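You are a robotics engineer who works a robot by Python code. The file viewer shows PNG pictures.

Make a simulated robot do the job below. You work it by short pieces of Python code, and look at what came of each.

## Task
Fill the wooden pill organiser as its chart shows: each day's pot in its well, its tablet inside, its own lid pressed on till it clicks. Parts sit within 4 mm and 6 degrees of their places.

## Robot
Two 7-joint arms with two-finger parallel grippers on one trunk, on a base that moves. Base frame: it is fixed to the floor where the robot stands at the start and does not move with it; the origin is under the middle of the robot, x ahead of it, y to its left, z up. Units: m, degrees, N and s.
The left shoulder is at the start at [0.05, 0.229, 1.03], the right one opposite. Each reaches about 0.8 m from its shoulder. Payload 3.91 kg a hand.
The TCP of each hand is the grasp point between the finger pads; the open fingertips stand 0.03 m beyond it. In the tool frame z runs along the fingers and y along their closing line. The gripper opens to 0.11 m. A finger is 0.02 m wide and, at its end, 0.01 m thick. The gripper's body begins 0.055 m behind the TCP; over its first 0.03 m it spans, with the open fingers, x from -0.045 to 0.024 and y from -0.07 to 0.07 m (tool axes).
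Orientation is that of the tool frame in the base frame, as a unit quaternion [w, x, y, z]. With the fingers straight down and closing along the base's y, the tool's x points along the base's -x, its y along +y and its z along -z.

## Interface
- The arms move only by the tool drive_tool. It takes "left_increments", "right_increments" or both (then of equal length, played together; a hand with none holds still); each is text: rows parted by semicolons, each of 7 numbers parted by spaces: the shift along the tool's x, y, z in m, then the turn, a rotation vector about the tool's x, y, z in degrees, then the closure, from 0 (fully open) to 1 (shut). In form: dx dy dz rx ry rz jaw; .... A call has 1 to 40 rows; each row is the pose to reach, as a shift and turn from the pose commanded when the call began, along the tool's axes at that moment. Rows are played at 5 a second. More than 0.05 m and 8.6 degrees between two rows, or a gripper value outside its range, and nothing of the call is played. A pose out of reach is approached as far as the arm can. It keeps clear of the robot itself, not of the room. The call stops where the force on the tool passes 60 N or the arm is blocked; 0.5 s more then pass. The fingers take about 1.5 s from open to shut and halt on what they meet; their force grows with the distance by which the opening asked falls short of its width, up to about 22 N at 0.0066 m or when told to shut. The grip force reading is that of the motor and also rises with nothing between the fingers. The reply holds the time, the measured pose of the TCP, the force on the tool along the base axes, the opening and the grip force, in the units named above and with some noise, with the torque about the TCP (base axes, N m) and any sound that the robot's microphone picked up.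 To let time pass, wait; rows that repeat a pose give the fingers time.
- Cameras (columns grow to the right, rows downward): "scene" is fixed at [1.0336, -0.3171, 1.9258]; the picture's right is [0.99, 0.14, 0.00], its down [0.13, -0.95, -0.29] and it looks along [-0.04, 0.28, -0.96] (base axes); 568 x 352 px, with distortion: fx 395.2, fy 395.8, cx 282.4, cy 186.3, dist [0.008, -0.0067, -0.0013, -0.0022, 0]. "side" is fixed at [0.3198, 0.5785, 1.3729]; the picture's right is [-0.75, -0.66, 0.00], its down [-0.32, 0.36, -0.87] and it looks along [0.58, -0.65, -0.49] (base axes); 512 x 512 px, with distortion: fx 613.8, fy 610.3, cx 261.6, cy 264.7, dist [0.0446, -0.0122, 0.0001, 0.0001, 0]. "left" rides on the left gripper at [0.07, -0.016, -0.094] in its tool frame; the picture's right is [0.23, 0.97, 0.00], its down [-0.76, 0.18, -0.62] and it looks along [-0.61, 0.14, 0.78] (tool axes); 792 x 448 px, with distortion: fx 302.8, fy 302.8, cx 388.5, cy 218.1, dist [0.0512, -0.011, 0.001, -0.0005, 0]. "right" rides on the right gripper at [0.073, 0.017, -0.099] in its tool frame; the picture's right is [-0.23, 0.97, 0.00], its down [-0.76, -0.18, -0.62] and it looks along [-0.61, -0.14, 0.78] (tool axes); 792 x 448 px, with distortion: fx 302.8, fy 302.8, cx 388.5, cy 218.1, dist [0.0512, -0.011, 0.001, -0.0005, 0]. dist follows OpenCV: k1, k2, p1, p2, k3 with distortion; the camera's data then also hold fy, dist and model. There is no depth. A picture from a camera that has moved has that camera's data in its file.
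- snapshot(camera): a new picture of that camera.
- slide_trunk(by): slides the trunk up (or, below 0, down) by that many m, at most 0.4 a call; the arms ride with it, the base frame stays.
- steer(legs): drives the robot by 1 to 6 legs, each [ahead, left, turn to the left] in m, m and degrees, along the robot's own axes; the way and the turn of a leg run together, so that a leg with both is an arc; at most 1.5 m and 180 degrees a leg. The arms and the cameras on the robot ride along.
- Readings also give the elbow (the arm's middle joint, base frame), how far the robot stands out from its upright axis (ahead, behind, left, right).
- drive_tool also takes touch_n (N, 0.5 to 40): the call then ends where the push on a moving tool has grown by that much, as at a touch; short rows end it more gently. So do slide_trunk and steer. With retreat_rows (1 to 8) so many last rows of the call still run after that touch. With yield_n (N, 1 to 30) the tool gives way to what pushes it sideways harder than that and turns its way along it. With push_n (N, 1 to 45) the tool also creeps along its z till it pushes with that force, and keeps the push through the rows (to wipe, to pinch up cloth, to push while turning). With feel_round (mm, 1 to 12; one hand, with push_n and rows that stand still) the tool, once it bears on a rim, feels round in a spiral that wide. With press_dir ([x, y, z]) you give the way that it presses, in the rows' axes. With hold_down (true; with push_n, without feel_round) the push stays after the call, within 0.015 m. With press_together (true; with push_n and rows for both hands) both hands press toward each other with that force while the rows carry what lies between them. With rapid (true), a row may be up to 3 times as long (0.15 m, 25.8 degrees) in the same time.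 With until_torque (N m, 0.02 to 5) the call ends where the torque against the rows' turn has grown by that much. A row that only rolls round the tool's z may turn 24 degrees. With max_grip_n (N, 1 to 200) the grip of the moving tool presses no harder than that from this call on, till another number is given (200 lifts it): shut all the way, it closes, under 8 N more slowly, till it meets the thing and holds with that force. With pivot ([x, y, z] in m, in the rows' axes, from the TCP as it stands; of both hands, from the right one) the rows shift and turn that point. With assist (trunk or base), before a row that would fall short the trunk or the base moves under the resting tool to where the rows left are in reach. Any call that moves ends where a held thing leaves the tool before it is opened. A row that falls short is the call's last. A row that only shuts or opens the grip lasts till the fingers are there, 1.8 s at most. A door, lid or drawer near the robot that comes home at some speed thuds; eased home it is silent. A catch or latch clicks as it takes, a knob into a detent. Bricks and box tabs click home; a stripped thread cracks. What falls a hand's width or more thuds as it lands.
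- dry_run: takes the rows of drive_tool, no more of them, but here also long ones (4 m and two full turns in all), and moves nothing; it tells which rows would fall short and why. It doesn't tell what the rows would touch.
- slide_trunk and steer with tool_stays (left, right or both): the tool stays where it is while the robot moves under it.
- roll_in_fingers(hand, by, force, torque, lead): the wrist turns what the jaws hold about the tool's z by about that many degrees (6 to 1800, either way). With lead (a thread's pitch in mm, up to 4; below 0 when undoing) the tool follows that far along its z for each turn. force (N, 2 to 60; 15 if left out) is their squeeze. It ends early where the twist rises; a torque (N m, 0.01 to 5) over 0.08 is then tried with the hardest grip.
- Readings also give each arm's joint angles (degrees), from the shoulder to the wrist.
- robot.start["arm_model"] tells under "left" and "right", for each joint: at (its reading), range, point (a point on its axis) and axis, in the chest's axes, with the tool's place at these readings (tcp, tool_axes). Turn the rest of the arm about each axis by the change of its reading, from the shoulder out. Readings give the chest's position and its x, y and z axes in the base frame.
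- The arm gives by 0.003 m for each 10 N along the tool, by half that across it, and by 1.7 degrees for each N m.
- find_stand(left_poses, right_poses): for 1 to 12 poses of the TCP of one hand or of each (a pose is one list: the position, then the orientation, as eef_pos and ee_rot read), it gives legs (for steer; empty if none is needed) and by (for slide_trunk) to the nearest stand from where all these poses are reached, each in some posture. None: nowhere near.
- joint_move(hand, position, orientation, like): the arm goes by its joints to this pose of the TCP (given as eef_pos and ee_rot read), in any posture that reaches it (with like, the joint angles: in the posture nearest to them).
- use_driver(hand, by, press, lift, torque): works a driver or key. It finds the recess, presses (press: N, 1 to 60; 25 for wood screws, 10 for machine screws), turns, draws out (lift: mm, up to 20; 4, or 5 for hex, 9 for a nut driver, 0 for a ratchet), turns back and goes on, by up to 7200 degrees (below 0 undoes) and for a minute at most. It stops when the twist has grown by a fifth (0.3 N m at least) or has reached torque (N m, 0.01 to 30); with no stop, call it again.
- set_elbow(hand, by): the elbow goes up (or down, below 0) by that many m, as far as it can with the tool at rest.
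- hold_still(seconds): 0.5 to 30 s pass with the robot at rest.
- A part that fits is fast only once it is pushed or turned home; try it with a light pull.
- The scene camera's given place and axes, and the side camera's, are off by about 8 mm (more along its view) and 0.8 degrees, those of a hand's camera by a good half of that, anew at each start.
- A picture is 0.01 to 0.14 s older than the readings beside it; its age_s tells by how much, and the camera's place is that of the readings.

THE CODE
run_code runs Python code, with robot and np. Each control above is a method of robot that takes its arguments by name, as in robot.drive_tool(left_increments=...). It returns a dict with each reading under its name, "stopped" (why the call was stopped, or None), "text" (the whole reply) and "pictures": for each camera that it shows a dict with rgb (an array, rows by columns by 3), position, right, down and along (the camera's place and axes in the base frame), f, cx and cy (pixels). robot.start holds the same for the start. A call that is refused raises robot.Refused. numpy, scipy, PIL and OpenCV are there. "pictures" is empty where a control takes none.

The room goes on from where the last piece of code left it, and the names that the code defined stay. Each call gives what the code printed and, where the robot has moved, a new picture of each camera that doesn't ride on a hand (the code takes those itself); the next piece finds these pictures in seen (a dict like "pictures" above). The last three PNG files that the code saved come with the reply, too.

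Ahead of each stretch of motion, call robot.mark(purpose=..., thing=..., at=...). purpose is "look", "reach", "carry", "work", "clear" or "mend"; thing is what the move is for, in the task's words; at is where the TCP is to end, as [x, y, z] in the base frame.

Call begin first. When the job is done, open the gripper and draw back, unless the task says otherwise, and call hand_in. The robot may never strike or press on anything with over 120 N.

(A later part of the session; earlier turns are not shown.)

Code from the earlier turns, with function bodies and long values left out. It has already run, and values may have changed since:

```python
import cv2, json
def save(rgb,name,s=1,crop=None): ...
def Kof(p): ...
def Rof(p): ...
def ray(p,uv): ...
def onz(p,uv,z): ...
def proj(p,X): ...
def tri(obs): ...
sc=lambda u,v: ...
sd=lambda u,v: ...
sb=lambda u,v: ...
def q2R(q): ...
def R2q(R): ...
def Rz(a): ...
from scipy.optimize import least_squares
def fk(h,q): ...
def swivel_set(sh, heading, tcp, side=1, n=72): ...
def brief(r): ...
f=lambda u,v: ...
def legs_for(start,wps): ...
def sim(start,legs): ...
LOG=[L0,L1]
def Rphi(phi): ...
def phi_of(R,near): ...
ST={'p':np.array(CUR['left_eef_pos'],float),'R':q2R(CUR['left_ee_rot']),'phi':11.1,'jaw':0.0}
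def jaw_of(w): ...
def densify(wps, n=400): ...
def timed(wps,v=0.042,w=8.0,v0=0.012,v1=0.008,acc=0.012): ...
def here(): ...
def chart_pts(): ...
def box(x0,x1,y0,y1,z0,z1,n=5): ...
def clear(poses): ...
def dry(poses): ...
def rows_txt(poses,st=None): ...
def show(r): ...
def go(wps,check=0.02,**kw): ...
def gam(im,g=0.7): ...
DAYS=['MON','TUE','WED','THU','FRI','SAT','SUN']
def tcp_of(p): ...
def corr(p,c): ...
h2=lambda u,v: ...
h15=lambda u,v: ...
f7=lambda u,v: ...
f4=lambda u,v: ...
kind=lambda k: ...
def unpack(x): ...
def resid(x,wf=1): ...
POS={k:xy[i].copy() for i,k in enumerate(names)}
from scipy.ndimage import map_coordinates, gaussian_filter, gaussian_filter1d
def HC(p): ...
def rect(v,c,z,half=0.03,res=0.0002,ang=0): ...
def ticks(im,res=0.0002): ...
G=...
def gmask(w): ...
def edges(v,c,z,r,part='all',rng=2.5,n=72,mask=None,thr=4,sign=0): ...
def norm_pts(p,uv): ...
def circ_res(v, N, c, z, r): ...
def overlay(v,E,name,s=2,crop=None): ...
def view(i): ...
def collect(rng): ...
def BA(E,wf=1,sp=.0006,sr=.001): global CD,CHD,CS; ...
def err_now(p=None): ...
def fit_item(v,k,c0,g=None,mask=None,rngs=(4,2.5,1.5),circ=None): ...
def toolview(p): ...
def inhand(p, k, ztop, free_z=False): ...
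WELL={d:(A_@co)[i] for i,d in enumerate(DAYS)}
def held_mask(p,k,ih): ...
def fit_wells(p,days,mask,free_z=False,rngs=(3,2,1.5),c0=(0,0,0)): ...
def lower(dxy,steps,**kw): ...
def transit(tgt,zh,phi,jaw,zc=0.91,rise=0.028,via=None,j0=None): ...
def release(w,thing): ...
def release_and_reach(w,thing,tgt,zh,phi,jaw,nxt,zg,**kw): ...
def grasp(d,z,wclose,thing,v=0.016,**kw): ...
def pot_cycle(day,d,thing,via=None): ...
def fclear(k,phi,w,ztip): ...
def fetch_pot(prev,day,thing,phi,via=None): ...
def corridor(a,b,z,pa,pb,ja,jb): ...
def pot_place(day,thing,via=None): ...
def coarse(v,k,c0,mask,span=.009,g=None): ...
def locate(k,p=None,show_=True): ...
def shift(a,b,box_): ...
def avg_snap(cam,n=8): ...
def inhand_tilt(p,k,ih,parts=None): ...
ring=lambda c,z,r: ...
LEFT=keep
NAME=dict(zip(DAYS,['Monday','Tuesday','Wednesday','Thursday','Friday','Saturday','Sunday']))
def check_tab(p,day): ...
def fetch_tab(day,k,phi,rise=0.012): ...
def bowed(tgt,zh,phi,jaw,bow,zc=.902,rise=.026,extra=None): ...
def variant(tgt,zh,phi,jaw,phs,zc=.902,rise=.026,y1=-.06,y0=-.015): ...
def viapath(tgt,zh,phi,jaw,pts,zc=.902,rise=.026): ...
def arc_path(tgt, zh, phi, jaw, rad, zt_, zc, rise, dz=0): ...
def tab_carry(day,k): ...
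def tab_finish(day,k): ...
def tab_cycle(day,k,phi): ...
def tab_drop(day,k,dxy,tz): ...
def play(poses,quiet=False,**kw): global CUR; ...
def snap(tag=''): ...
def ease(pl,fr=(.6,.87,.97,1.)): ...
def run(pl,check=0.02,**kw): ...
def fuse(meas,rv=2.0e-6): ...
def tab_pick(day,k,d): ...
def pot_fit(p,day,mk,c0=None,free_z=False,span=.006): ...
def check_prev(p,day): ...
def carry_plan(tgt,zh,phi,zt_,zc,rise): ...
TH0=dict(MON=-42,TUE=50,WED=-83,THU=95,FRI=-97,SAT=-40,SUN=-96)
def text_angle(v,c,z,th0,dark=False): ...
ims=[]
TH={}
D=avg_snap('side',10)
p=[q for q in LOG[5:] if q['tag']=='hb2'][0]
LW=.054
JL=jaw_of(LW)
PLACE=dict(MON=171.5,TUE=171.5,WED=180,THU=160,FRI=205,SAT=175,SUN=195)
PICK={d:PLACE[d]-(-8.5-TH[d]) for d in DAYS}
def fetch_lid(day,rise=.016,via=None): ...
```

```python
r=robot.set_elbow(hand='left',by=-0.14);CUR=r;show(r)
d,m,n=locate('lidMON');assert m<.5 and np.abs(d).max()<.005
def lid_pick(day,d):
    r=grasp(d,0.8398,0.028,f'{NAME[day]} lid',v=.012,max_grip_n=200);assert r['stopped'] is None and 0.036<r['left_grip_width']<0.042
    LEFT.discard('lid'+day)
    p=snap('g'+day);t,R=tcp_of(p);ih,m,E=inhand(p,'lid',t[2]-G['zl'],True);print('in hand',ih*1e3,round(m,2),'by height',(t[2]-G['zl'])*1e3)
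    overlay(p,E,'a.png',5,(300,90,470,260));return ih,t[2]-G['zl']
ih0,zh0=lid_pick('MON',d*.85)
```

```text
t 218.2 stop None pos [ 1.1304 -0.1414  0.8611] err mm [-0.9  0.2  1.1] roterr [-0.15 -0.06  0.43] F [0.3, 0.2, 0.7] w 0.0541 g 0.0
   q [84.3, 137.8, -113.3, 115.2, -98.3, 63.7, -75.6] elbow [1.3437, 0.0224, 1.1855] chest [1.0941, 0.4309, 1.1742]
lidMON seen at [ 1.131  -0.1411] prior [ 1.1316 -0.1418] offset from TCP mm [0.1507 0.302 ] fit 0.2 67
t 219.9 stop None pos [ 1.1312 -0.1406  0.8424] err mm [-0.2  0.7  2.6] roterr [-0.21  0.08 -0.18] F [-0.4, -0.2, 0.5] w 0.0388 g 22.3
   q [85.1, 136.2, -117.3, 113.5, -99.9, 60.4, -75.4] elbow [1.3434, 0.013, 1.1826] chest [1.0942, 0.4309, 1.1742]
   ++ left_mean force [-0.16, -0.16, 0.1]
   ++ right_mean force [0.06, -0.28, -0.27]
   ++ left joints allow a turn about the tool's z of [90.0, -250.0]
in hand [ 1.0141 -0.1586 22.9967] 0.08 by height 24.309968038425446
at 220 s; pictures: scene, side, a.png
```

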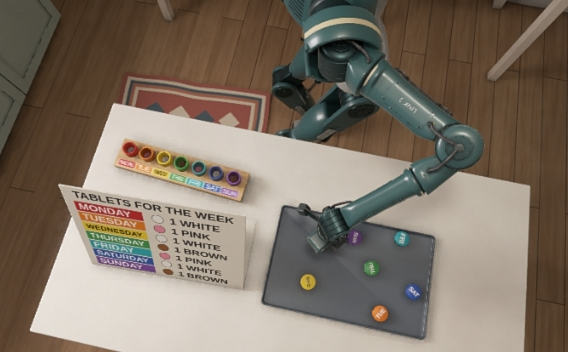

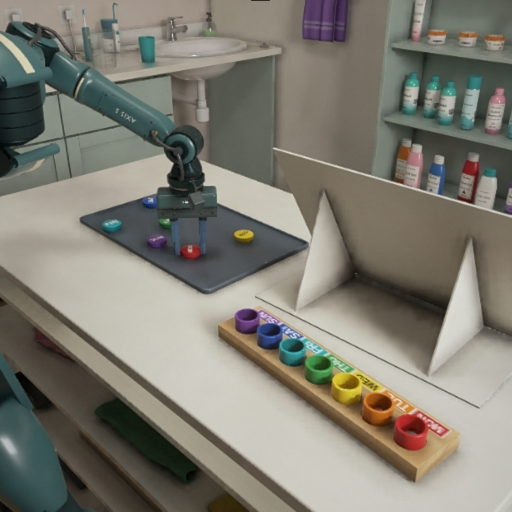

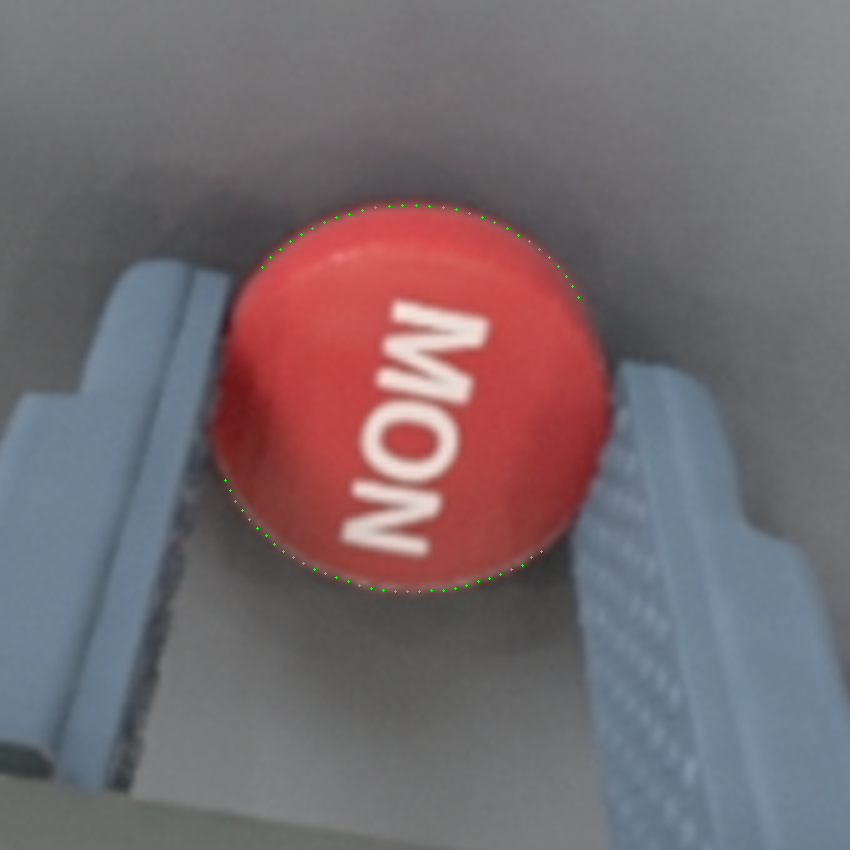

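```python
def lid_carry(day,ih0,zh0):
    w=WELL[day];phi=PLACE[day];pl=carry_plan(w+[.001,.0005],0.895,phi,.880,.912,.022)
    robot.mark(purpose='carry',thing=f'{NAME[day]} lid',at=[*map(float,w),0.878])
    r=run(np.vstack([pl]));assert r['stopped'] is None and r['left_grip_width']>.035
    return lid_measure(day,ih0,zh0)
def lid_measure(day,ih0,zh0):
    p=snap('l'+day);p['rgb']=avg_snap('left',3);zz=(ih0[2]+zh0+.0234)/3
    ih,m,E1=inhand(p,'lid',zz,False);mk=held_mask(p,'lid',ih)
    cq,mq,nq,Eq=pot_fit(p,day,mk);t,R=tcp_of(p);B=t+R@(ih+[0,0,.0138]);dxy=cq-B[:2]
    print('inhand',ih*1e3,'(was',ih0[0]*1e3-.57*(zz-ih0[2])*1e3,')',round(m,2),'pot-well',(cq-WELL[day])*1e3,round(mq,2),nq,'dxy',dxy*1e3,'plug above rim',(B[2]-G['zq'])*1e3)
    overlay(p,Eq+E1,'b.png',5,(300,70,470,260))
    return dxy,B[2]-G['zq'],mq,nq,ih
dxy,gap,mq,nq,ih=lid_carry('MON',ih0,zh0)
```

```text
0 0.055 every row is in reach
t 224.2 stop None pos [0.5491 0.0343 0.8957] err mm [ 0.3 -2.3  0.7] roterr [ 0.25  0.21 -0.1 ] F [-0.2, -0.3, 0.2] w 0.0388 g 22.3
   q [85.3, 29.7, -100.6, 49.6, -84.5, 77.4, -0.1] elbow [0.8423, 0.0092, 1.1466] chest [1.094, 0.4322, 1.1736]
   ++ left joints allow a turn about the tool's z of [170.0, -170.0]
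inhand [ 0.9454 -0.0652 23.5687] (was 0.687962762142724 ) 0.21 pot-well [-0.2763  1.3248] 0.05 40 dxy [-0.7375  2.2387] plug above rim 12.336175911376701
at 224 s; pictures: scene, side, b.png
```

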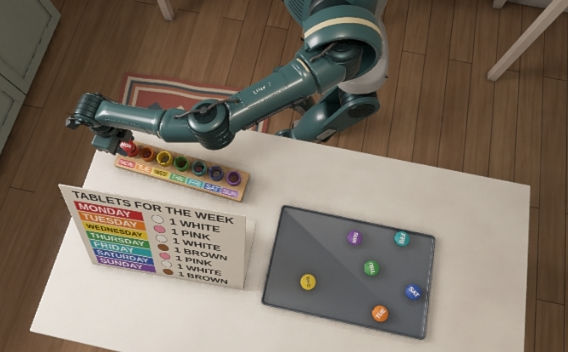

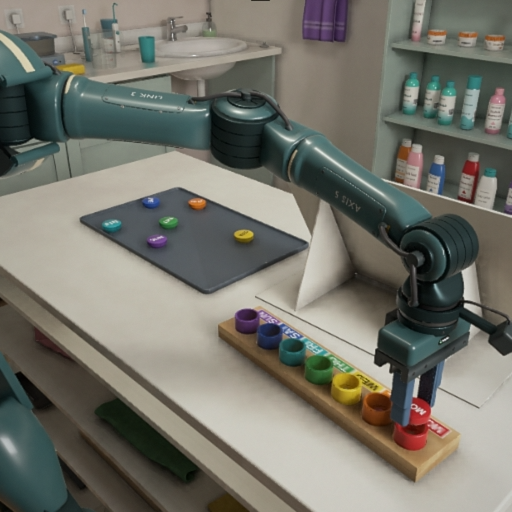

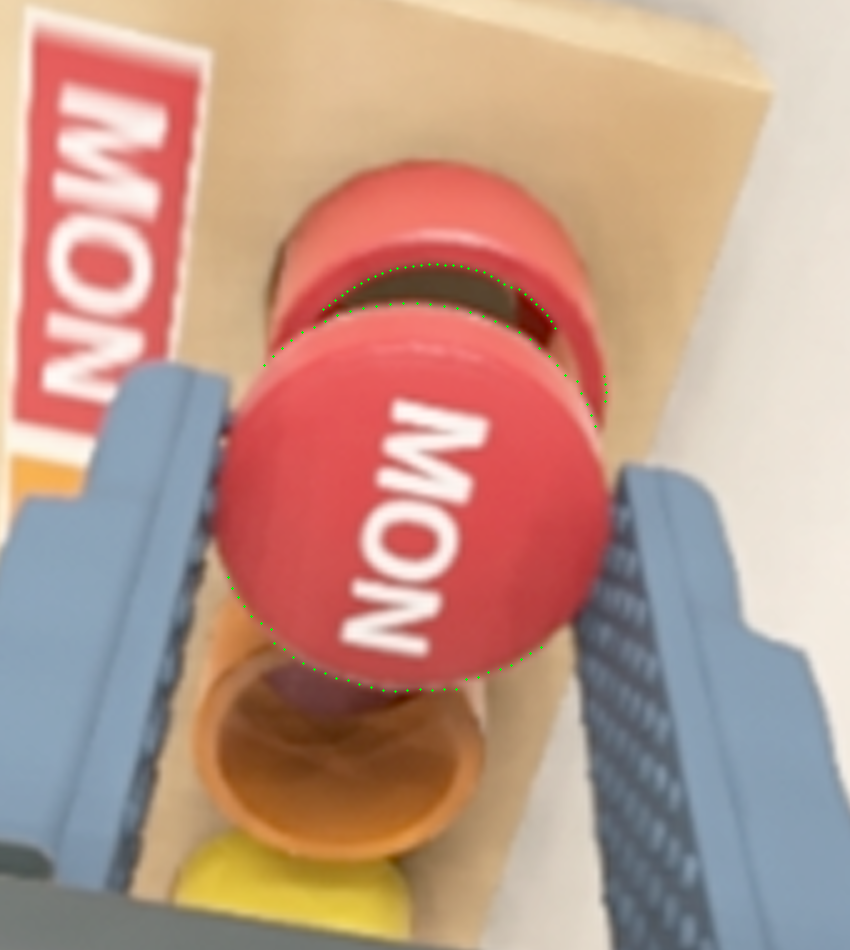

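```python
EX=np.array([np.cos(np.radians(-8.5)),np.sin(np.radians(-8.5))]);EY=np.array([-EX[1],EX[0]])
def track(p0,p1,day,ih):
    # how far the organiser's top appears shifted in view 1 against view 0 (x,y,z), from its labels
    a_,b_=np.meshgrid(np.arange(-.07 if day!='MON' else -.03,.024,.0004),np.arange(-.046,-.024,.0004));X=WELL[day]+a_.reshape(-1,1)*EX+b_.reshape(-1,1)*EY;X=np.c_[X,np.full(len(X),G['zw'])]
    v0,v1=HC(p0),HC(p1);ok=np.ones(len(X),bool)
    for p_,v in((p0,v0),(p1,v1)):
        uv=proj(v,X);mk=cv2.dilate(held_mask(p_,'lid',ih),np.ones((7,7),np.uint8))
        for dd in DAYS:
            cv2.fillConvexPoly(mk,cv2.convexHull(np.round(proj(v,np.vstack([ring(WELL[dd],G['zw'],.023),ring(WELL[dd],.856,.023)]))).astype(np.int32)),1) if abs(DAYS.index(dd)-DAYS.index(day))<2 else None
        ok&=(uv[:,1]>5)&(uv[:,0]>5)&(map_coordinates(mk,[uv[:,1],uv[:,0]],order=0)==0)
    X=X[ok];g0,g1=[cv2.GaussianBlur(p_['rgb'].astype(np.float32),(0,0),1.2) for p_ in(p0,p1)]
    def sm(g,v,X):
        uv=proj(v,X);s=np.stack([map_coordinates(g[...,k],[uv[:,1],uv[:,0]],order=1) for k in range(3)],1);s=s-s.mean(0);return s/s.std()
    s0=sm(g0,v0,X);f=lambda c:np.r_[(sm(g1,v1,X+c)-s0).ravel(),c[2]*1500]
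    best=min((least_squares(f,np.array(c0),x_scale=1e-3,diff_step=None,jac='3-point',loss='soft_l1',f_scale=.3) for c0 in([1e-4,1e-4,1e-5],[.001,-.001,1e-5],[-.001,.001,1e-5])),key=lambda s:s.cost)
    return best.x,np.std(best.fun[:-1]),len(X)
def lid_near(day,dxy,gap,ih):
    p0=LOG[-1];t,R=tcp_of(p0);cq=(t+R@(ih+[0,0,.0138]))[:2]+dxy
    s=np.array([1.5,3,3,2,.7,.15]);r=play(lower(dxy*.8,s/s.sum()*(gap-.002)),touch_n=4);assert r['stopped'] is None
    p1=snap('n'+day);p1['rgb']=avg_snap('left',3);c,e,n=track(p0,p1,day,ih);t,R=tcp_of(p1);B=t+R@(ih+[0,0,.0138]);d2=cq+c[:2]-B[:2];g2=B[2]-G['zq']-c[2]/2
    print('track',c*1e3,round(e,2),n,'dxy now',d2*1e3,'gap',g2*1e3);save(gam(p1['rgb']),'c.png',5,(300,70,470,260));assert e<.3 and np.abs(d2).max()<.0025
    return d2,g2
d2,g2=lid_near('MON',dxy,gap,ih)
```

```text
t 225.9 stop None pos [0.5475 0.036  0.884 ] err mm [-1.  -1.6 -0.2] roterr [0.25 0.21 0.01] F [-0.1, 0.1, -0.3] w 0.0388 g 22.2
   q [84.2, 28.8, -100.6, 48.3, -84.6, 76.4, -0.4] elbow [0.8387, 0.0112, 1.1411] chest [1.094, 0.4322, 1.1736]
   ++ left joints allow a turn about the tool's z of [170.0, -170.0]
track [ 0.1374 -1.1165  0.3984] 0.1 4798 dxy now [ 0.613  -0.4929] gap 1.2244852817442144
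at 226 s; pictures: scene, side, c.png
```

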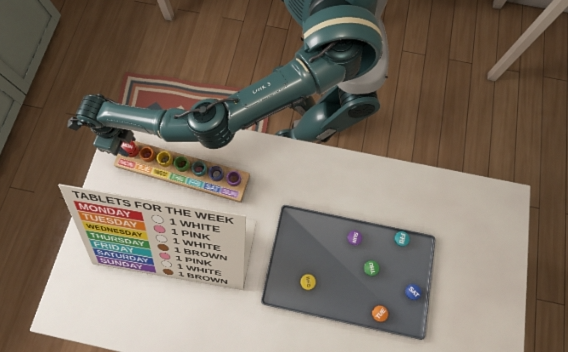

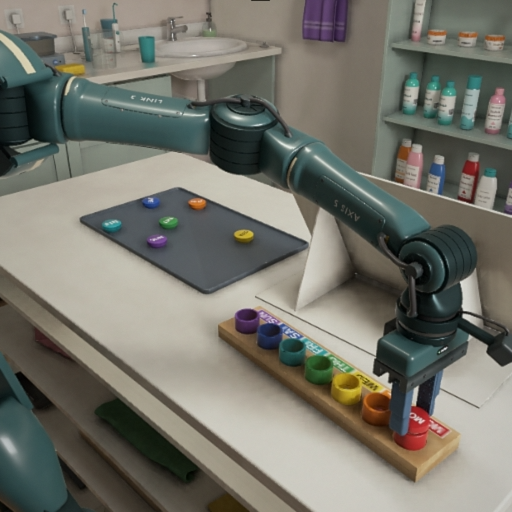

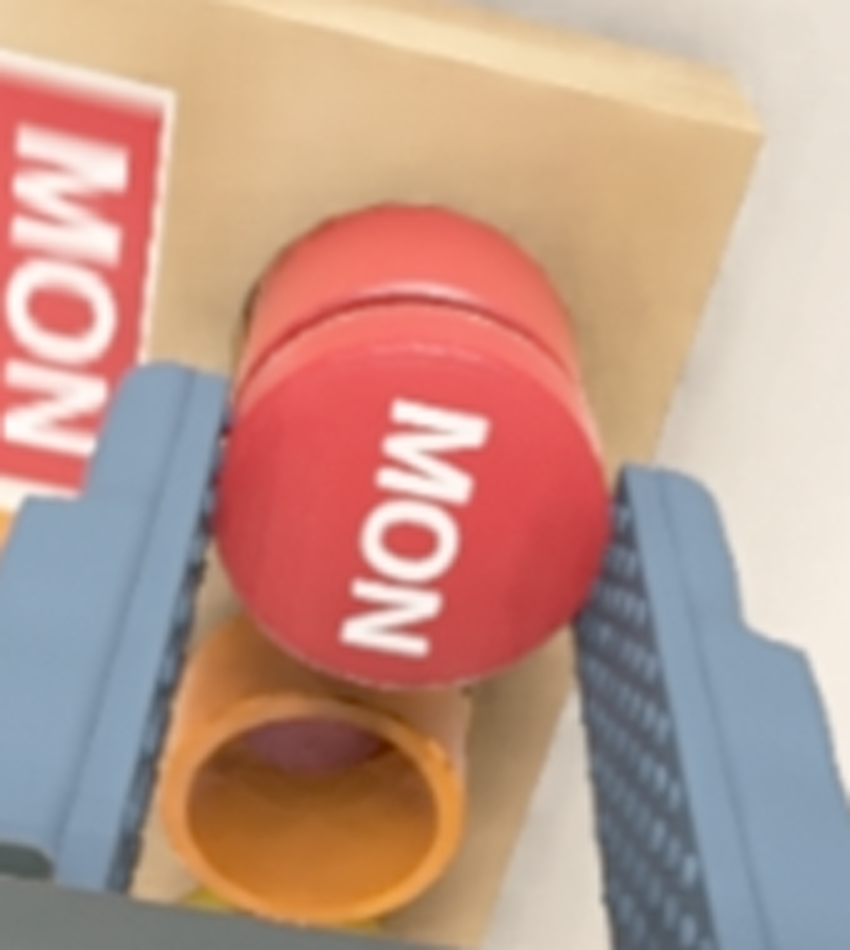

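```python
robot.mark(purpose='work',thing='Monday lid',at=[*map(float,WELL['MON']),0.878])
z0=ST['p'][2]
r=play(lower(d2*.8,np.array([.2,.6,1,1,1,1,1,1,.8,.6,.4,0])*1e-3),touch_n=5);print(r['text'][-400:]);print('went',(z0-ST['p'][2])*1e3)
p=snap('eMON');ih2,m,E=inhand(p,'lid',ih[2],False);print(ih2*1e3);save(gam(p['rgb']),'c.png',5,(300,70,470,260));save(gam(avg_snap('side',4)),'b.png',10,(370,385,460,465))
```

```text
t 228.8 stop stopped in row 12 (left hand): the force on the tool changed by as much as was asked; the commanded pose now lies on the row's line, as far along as the tool got pos [0.5477 0.0369 0.8796] err mm [0.1 0.1 1.8] roterr [ 0.24  0.1  -0.1 ] F [0.4, 0.7, 1.7] w 0.0388 g 21.8
   q [83.6, 28.4, -100.6, 47.6, -84.7, 76.0, -0.7] elbow [0.8387, 0.015, 1.1395] chest [1.0941, 0.4322, 1.1735]
   ++ left joints allow a turn about the tool's z of [170.0, -170.0]
   ++ heard snap
   ++ stopped in row 12 (left hand) the force on the tool changed by as much as was asked; the commanded pose now lies on the row's line, as far along as the tool got
0.394, 0.109]
robot x, y, heading: [1.0962, 0.4336, -168.7]
stands out: [0.712, 0.295, 0.421, 0.545]
chest position: [1.0941, 0.4322, 1.1735]
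chest axes: [[-0.9813, -0.1922, 0.0001], [0.1922, -0.9813, 0.0], [0.0001, 0.0, 1.0]]
heard: snap
stopped in row 12 (left hand): the force on the tool changed by as much as was asked; the commanded pose now lies on the row's line, as far along as the tool got
went 6.034438503853767
[ 1.0625 -0.1071 23.5684]
at 229 s; pictures: scene, side, c.png, b.png
```

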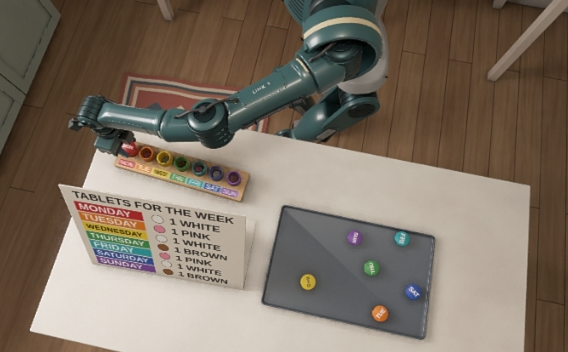

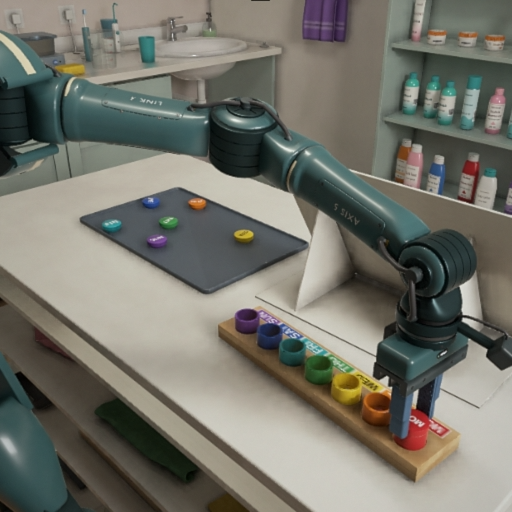

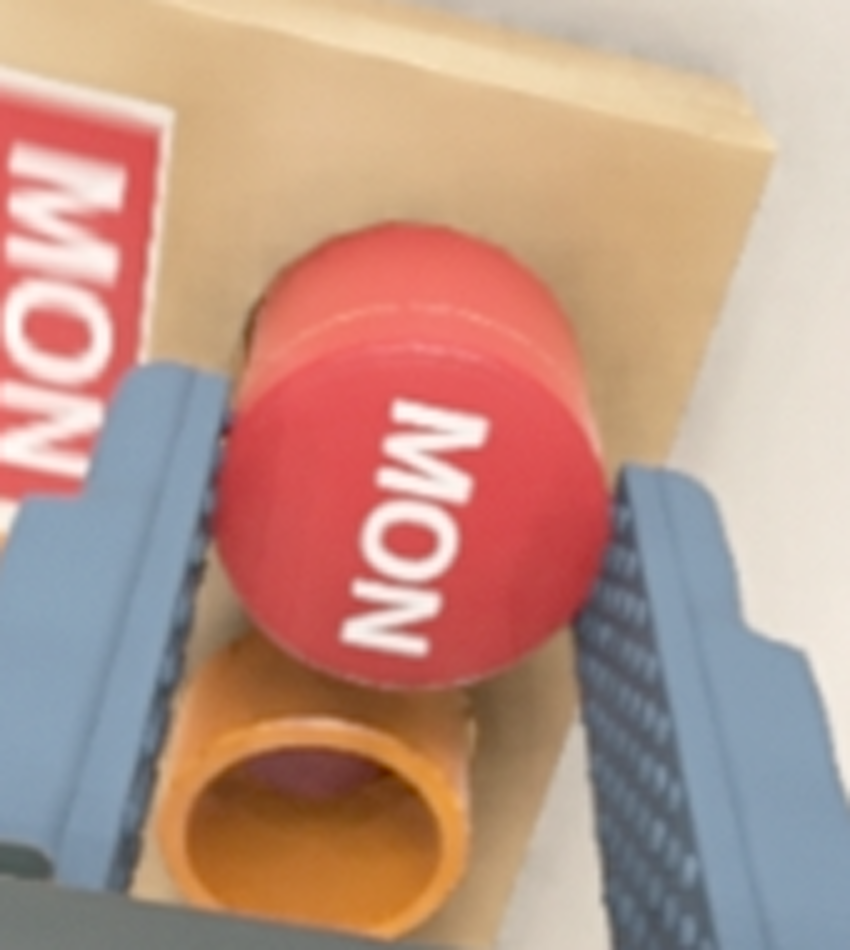

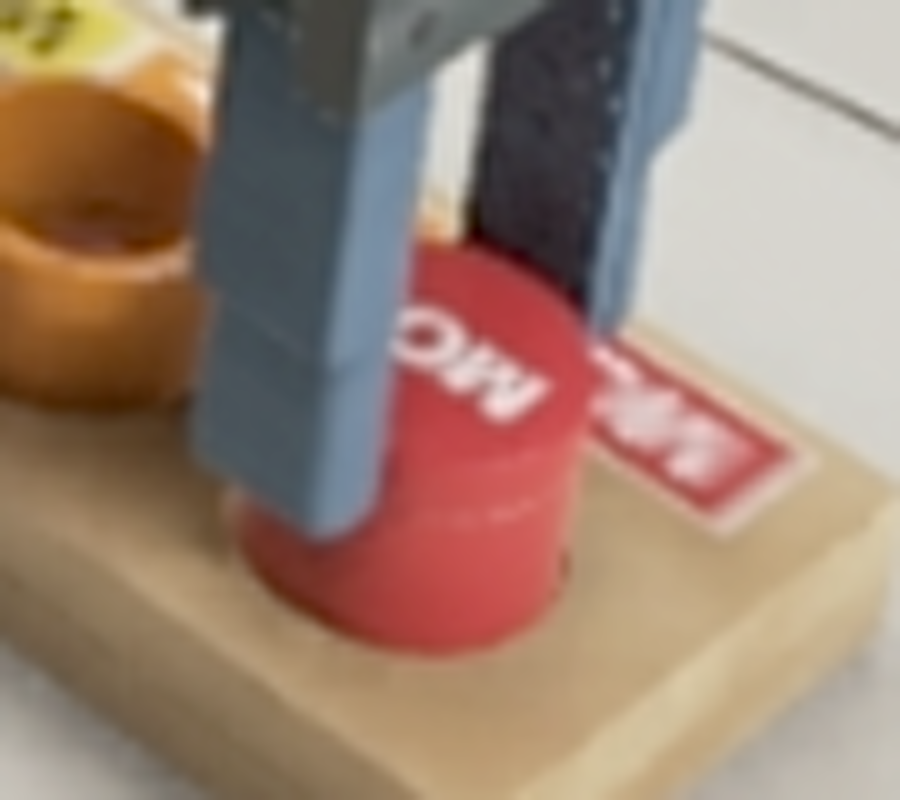

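```python
h=np.array(here());r=play([h+[0,0,z,0,0] for z in(.0015,.003,.004,.004)])
p=snap('uMON');save(gam(avg_snap('left',3)),'c.png',5,(300,70,470,260));save(gam(avg_snap('side',4)),'b.png',10,(370,385,460,465))
```

```text
t 229.6 stop None pos [0.5479 0.037  0.8818] err mm [ 0.1  0.1 -0.3] roterr [ 0.24  0.1  -0.1 ] F [-0.1, -0.8, -0.6] w 0.0388 g 22.2
   q [83.9, 28.5, -100.6, 47.8, -84.7, 76.3, -0.6] elbow [0.8409, 0.0153, 1.139] chest [1.0941, 0.4321, 1.1736]
   ++ left joints allow a turn about the tool's z of [170.0, -170.0]
at 230 s; pictures: scene, side, c.png, b.png
```

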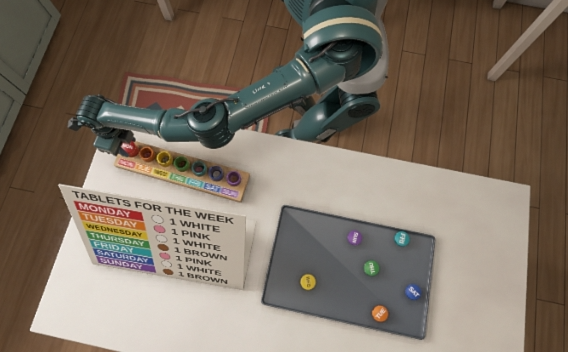

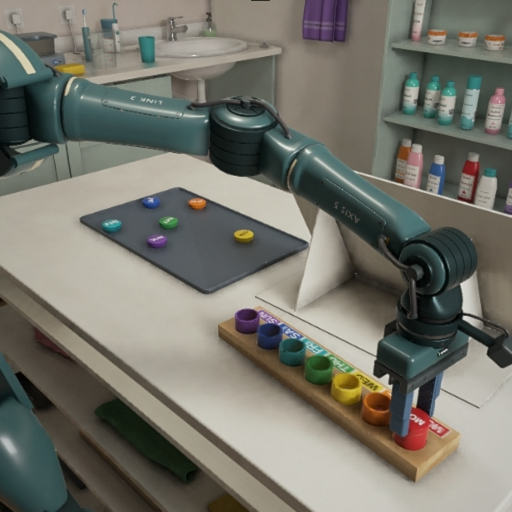

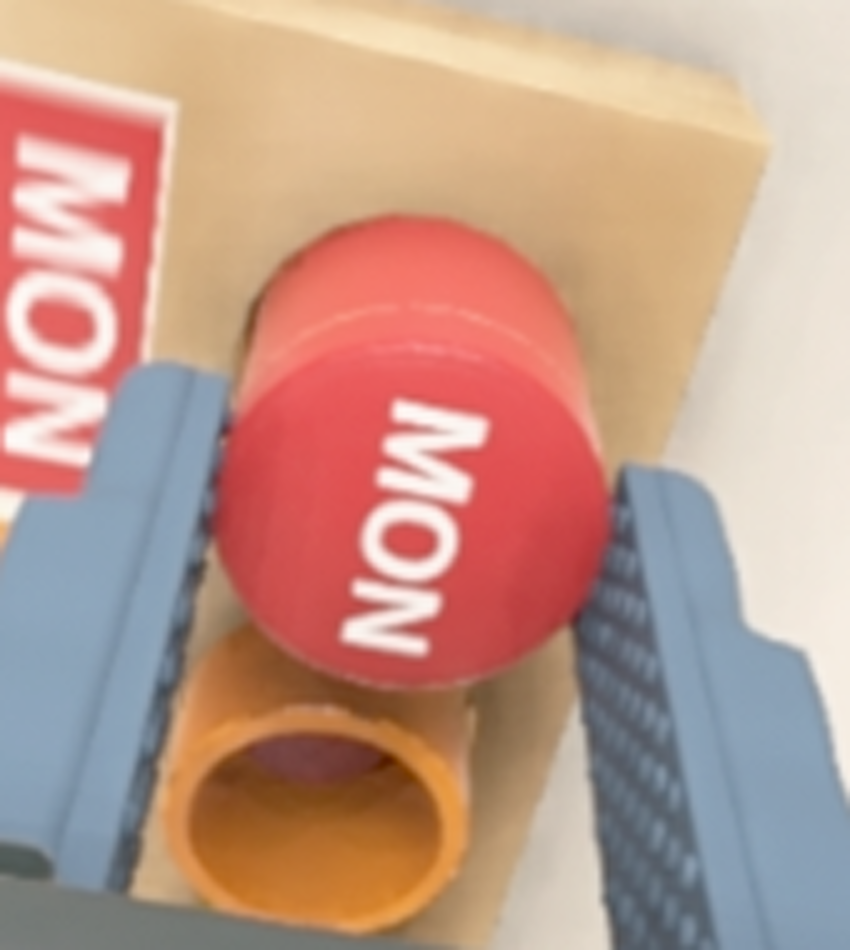

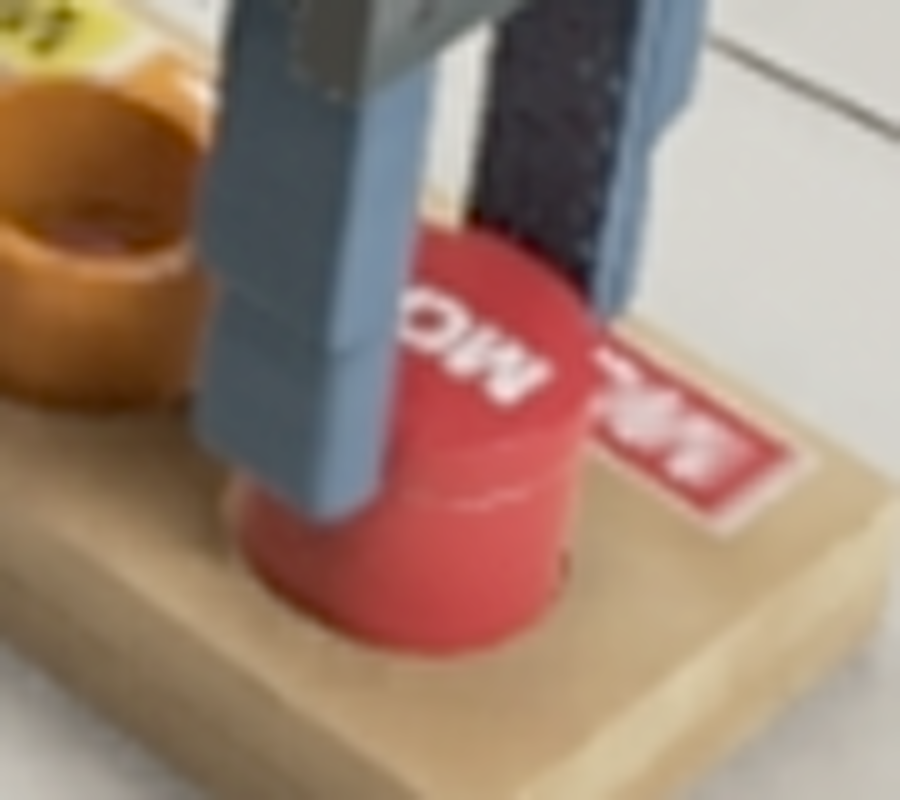

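```python
r=play(lower([0,0],np.array([1.5,1.5,1,.4,0])*1e-3),touch_n=6)
release(LW,'Monday lid')
d=fetch_lid('TUE',rise=.016)
ih0,zh0=lid_pick('TUE',d)
```

```text
t 230.8 stop None pos [0.5482 0.0365 0.8798] err mm [ 0.3 -0.3  2.8] roterr [-0.01 -0.11 -0.1 ] F [4.0, -1.6, 3.6] w 0.0388 g 22.4
   q [83.5, 27.9, -100.6, 46.7, -84.7, 76.2, -1.0] elbow [0.8394, 0.0179, 1.136] chest [1.096, 0.4316, 1.1737]
   ++ left joints allow a turn about the tool's z of [170.0, -170.0]
finger room (10, 'rim')
t 237.2 stop None pos [ 1.2983 -0.319   0.8585] err mm [ 0.5 -1.8 -1.5] roterr [ 0.31 -0.1  -0.25] F [0.2, -0.4, -0.2] w 0.0537 g 0.1
   q [100.3, 124.9, -115.6, 49.5, -83.3, 73.5, -32.5] elbow [1.2944, -0.0321, 1.1377] chest [1.0959, 0.4321, 1.1724]
   ++ left joints allow a turn about the tool's z of [140.0, -200.0]
lidTUE seen at [ 1.2988 -0.3157] prior [ 1.2978 -0.3172] offset from TCP mm [1.252  2.7951] fit 0.1 68
t 238.7 stop None pos [ 1.2982 -0.3168  0.8393] err mm [-0.5 -1.1 -0.5] roterr [ 0.31 -0.1  -0.25] F [0.3, 0.3, 0.1] w 0.0388 g 21.6
   q [103.3, 124.9, -119.7, 48.4, -83.2, 71.4, -33.0] elbow [1.295, -0.0337, 1.126] chest [1.0959, 0.4322, 1.1724]
   ++ left_mean force [0.01, 0.08, 0.0]
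   ++ right_mean force [-0.19, 0.26, 0.1]
   ++ left joints allow a turn about the tool's z of [140.0, -200.0]
in hand [-0.5524 -0.2402 21.7812] 0.26 by height 22.797731854397483
at 239 s; pictures: scene, side, a.png
```

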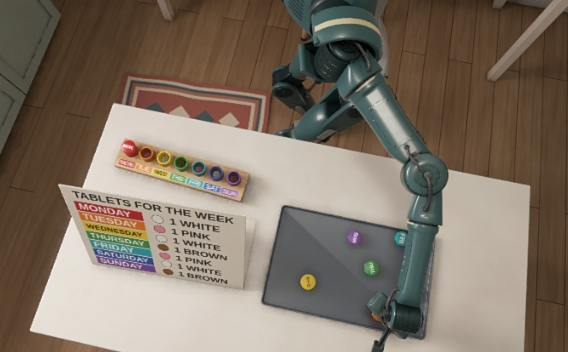

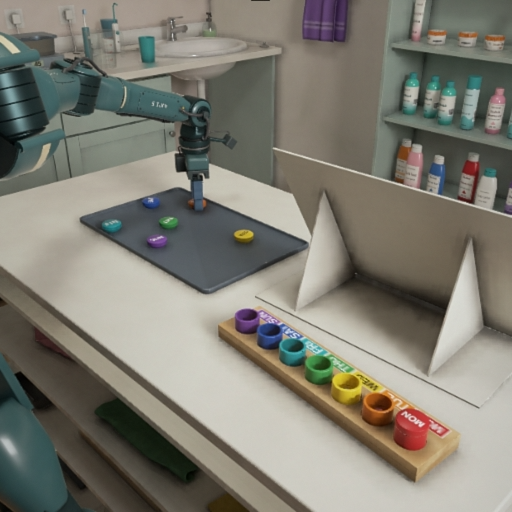

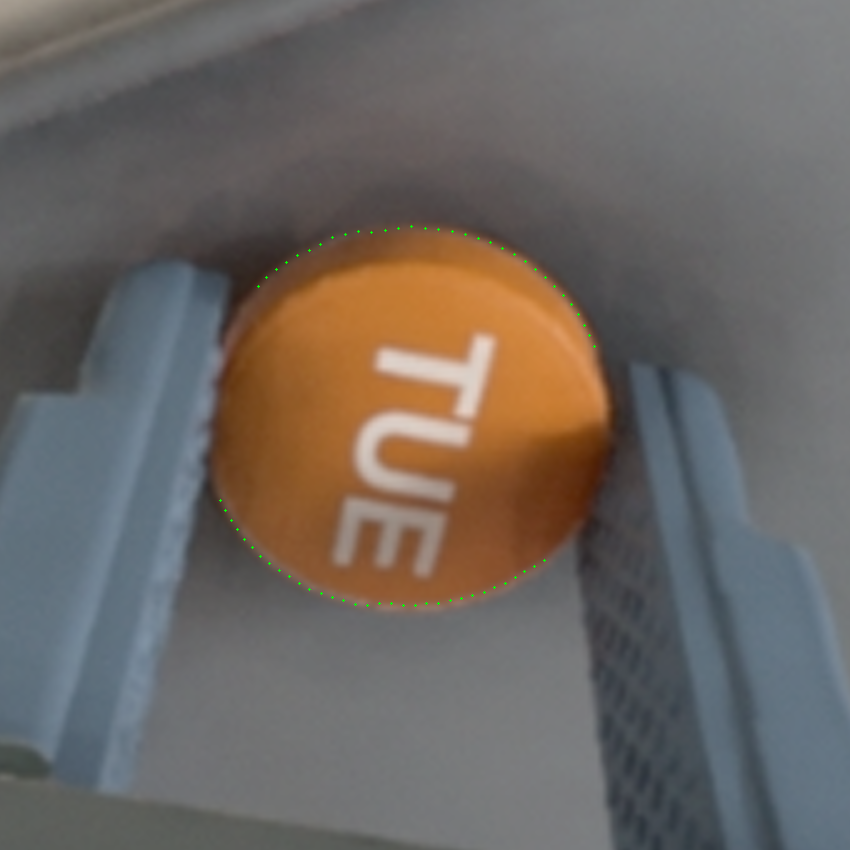

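```python
def lid_press(day,d2,g2,ih):
    robot.mark(purpose='work',thing=f'{NAME[day]} lid',at=[*map(float,WELL[day]),0.878])
    z0=ST['p'][2];s=np.array([.3,.9,1.3,1.4,1.4,1.3,1.1,.9,.7,.4,0]);tot=g2+.0055+.003
    r=play(lower(d2*.8,s/s.sum()*tot),touch_n=8);print('heard:',r.get('heard'),'lid top at',r['left_eef_pos'][2]-ih[2])
    p=snap('e'+day);save(gam(avg_snap('left',3)),'c.png',5,(300,70,470,260));return r
def lid_put(day,ih0,zh0):
    dxy,gap,mq,nq,ih=lid_carry(day,ih0,zh0);assert mq<.3 and nq>20 and np.abs(dxy).max()<.005 and .008<gap<.018
    d2,g2=lid_near(day,dxy,gap,ih)
    return lid_press(day,d2,g2,ih)
r=lid_put('TUE',ih0,zh0)
```

```text
0 0.036 every row is in reach
t 244.3 stop None pos [0.6008 0.0305 0.8962] err mm [0.7 1.5 1.2] roterr [ 0.12  0.11 -0.1 ] F [-0.2, 0.1, -0.1] w 0.0388 g 22.0
   q [87.3, 41.1, -102.8, 69.3, -86.6, 75.6, 8.3] elbow [0.8883, -0.0355, 1.1608] chest [1.0943, 0.4311, 1.1756]
   ++ left joints allow a turn about the tool's z of [180.0, -160.0]
inhand [-0.8647 -0.0573 22.6591] (was -1.0530712681621428 ) 0.19 pot-well [-0.0359 -0.7678] 0.08 47 dxy [-2.3707 -2.4477] plug above rim 14.207334780982684
t 245.7 stop None pos [0.5983 0.0266 0.8838] err mm [-0.2 -1.2  0.9] roterr [ 0.12  0.11 -0.1 ] F [0.2, 0.2, 0.3] w 0.0388 g 21.9
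   q [85.9, 40.5, -102.9, 67.8, -86.9, 74.5, 7.5] elbow [0.8821, -0.0319, 1.1535] chest [1.0943, 0.4311, 1.1756]
   ++ left joints allow a turn about the tool's z of [180.0, -160.0]
track [-0.8141  0.1102  0.0642] 0.12 8313 dxy now [-1.2838  0.4424] gap 2.0923376582110906
t 248.1 stop None pos [0.5978 0.0287 0.878 ] err mm [0.3 0.7 5.6] roterr [ 0.02  0.23 -0.1 ] F [-0.3, -0.5, 5.4] w 0.0388 g 22.4
   q [85.1, 40.0, -102.9, 66.9, -87.1, 73.7, 7.3] elbow [0.882, -0.0331, 1.1511] chest [1.0947, 0.4313, 1.1756]
   ++ left joints allow a turn about the tool's z of [180.0, -160.0]
heard: None lid top at 0.8553408795867669
at 248 s; pictures: scene, side, b.png, c.png
```

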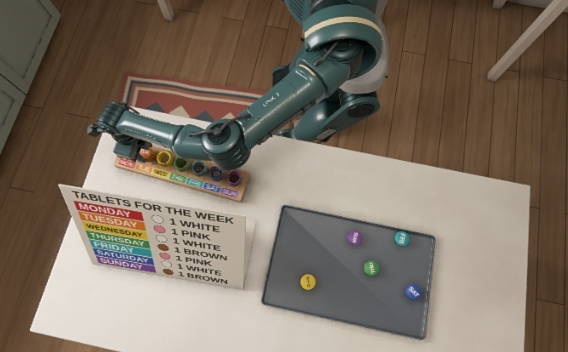

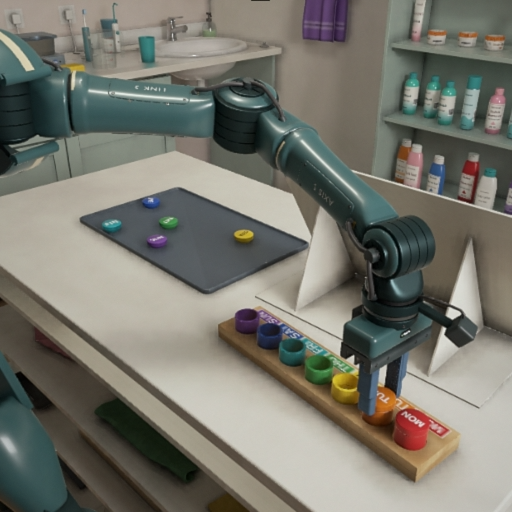

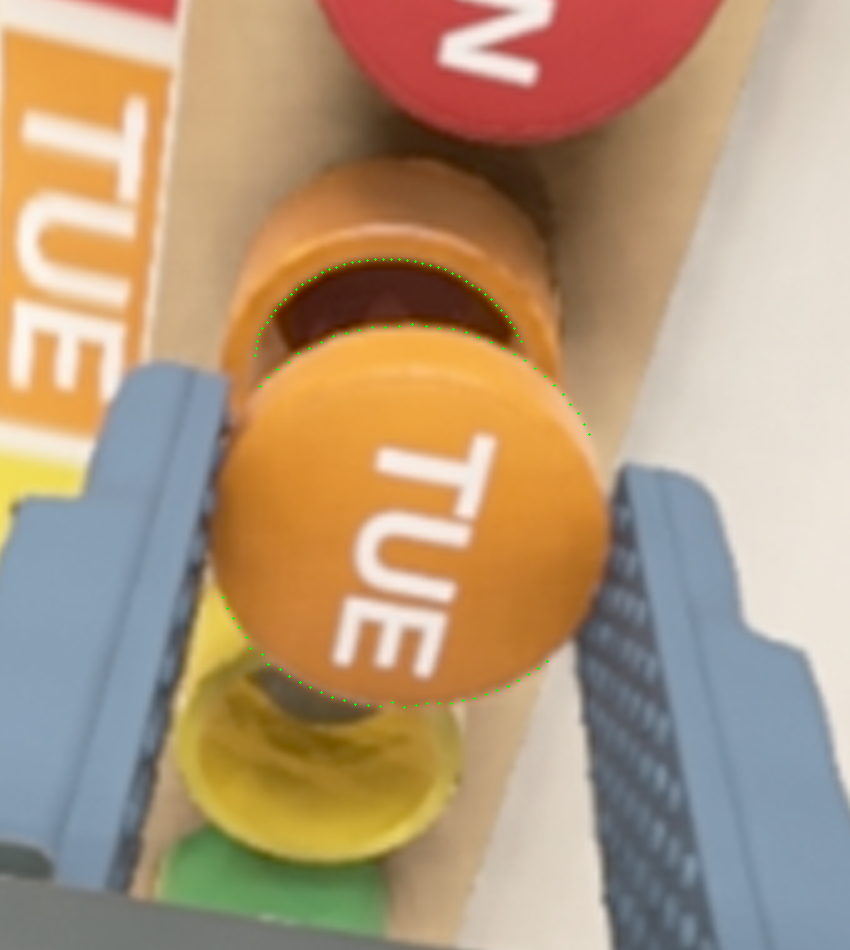

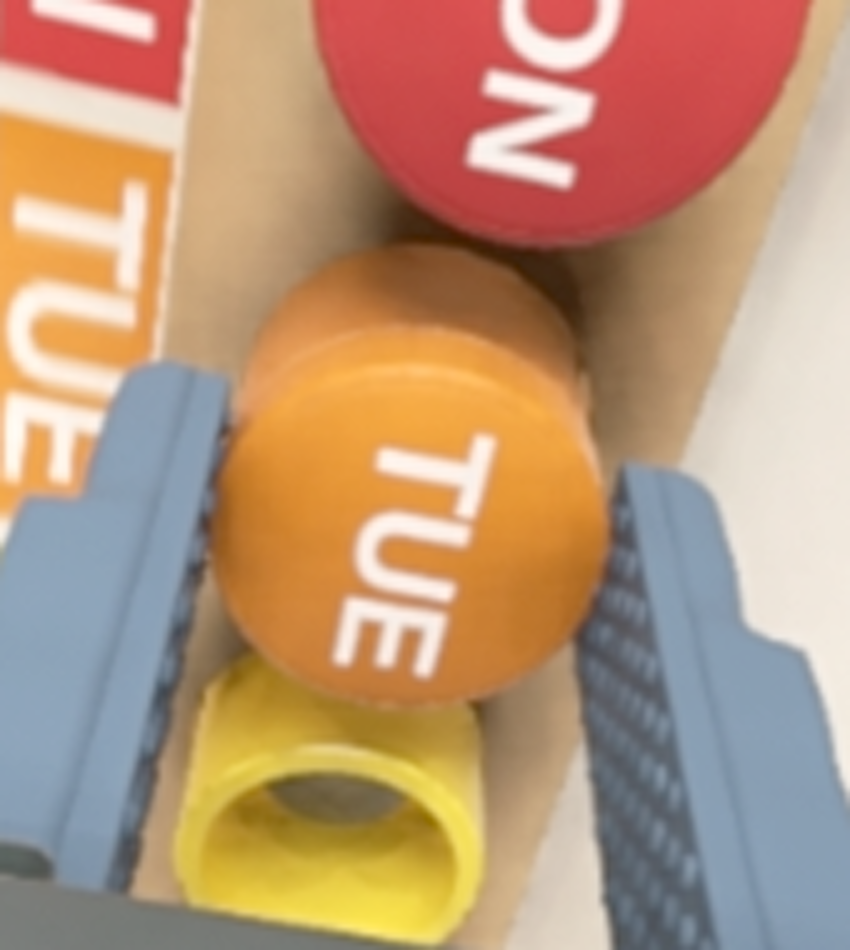

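```python
r=play(lower([0,0],np.array([.8,.8,.8,.5,0,0])*1e-3),touch_n=8);print('heard:',r.get('heard'))
p=snap('eTUE');save(gam(avg_snap('left',3)),'c.png',5,(300,70,470,260))
```

```text
t 249.5 stop None pos [0.5976 0.0291 0.8777] err mm [0.1 1.1 8.2] roterr [ 0.37  0.32 -0.1 ] F [0.2, -0.5, 9.7] w 0.0388 g 22.5
   q [85.0, 39.9, -102.7, 66.7, -86.9, 73.6, 7.0] elbow [0.8806, -0.032, 1.149] chest [1.0954, 0.4319, 1.1755]
   ++ left_mean force [0.79, -0.46, 9.76]
   ++ right_mean force [-0.19, -0.02, -0.17]
   ++ left joints allow a turn about the tool's z of [170.0, -160.0]
heard: None
at 250 s; pictures: scene, side, c.png
```

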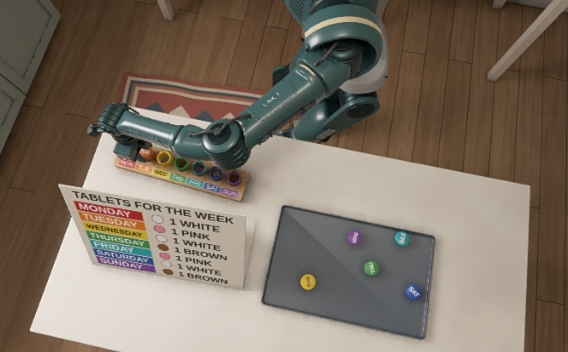

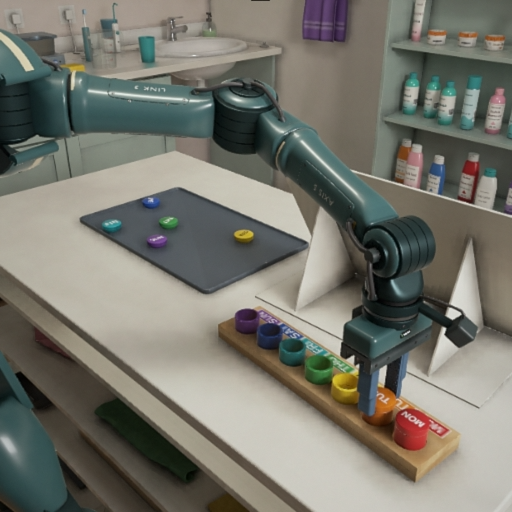

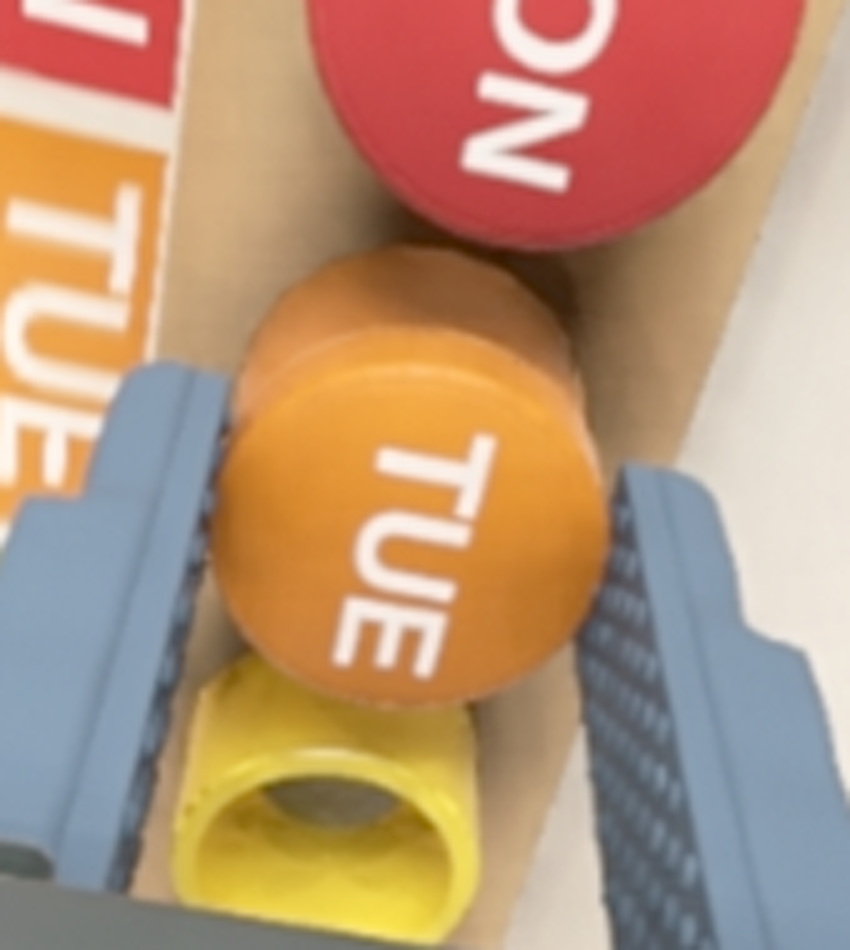

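```python
h=here();r=play([h]*4,push_n=18);print('heard:',r.get('heard'));print(r['text'][-300:])
p=snap('eTUE');save(gam(avg_snap('left',3)),'c.png',5,(300,70,470,260));save(gam(avg_snap('side',4)),'b.png',10,(345,370,440,455))
```

```text
t 250.6 stop None pos [0.5978 0.0275 0.875 ] err mm [0.3 0.  5.9] roterr [ 0.14  0.33 -0.1 ] F [2.1, 0.1, 15.4] w 0.0391 g 22.1
   q [84.6, 39.8, -102.8, 66.4, -87.2, 73.2, 7.0] elbow [0.8807, -0.0319, 1.1461] chest [1.0959, 0.4323, 1.1756]
   ++ left_mean force [2.07, -0.75, 14.06]
   ++ right_mean force [-0.15, -0.01, -0.21]
   ++ left joints allow a turn about the tool's z of [170.0, -160.0]
   ++ heard snap
heard: snap
's z of: [170.0, -160.0]
trunk travel left (down, up): [-0.394, 0.109]
robot x, y, heading: [1.0962, 0.4336, -168.7]
stands out: [0.664, 0.295, 0.477, 0.545]
chest position: [1.0959, 0.4323, 1.1756]
chest axes: [[-0.9814, -0.1922, 0.0016], [0.1922, -0.9814, 0.0007], [0.0014, 0.001, 1.0]]
heard: snap
at 251 s; pictures: scene, side, c.png, b.png
```

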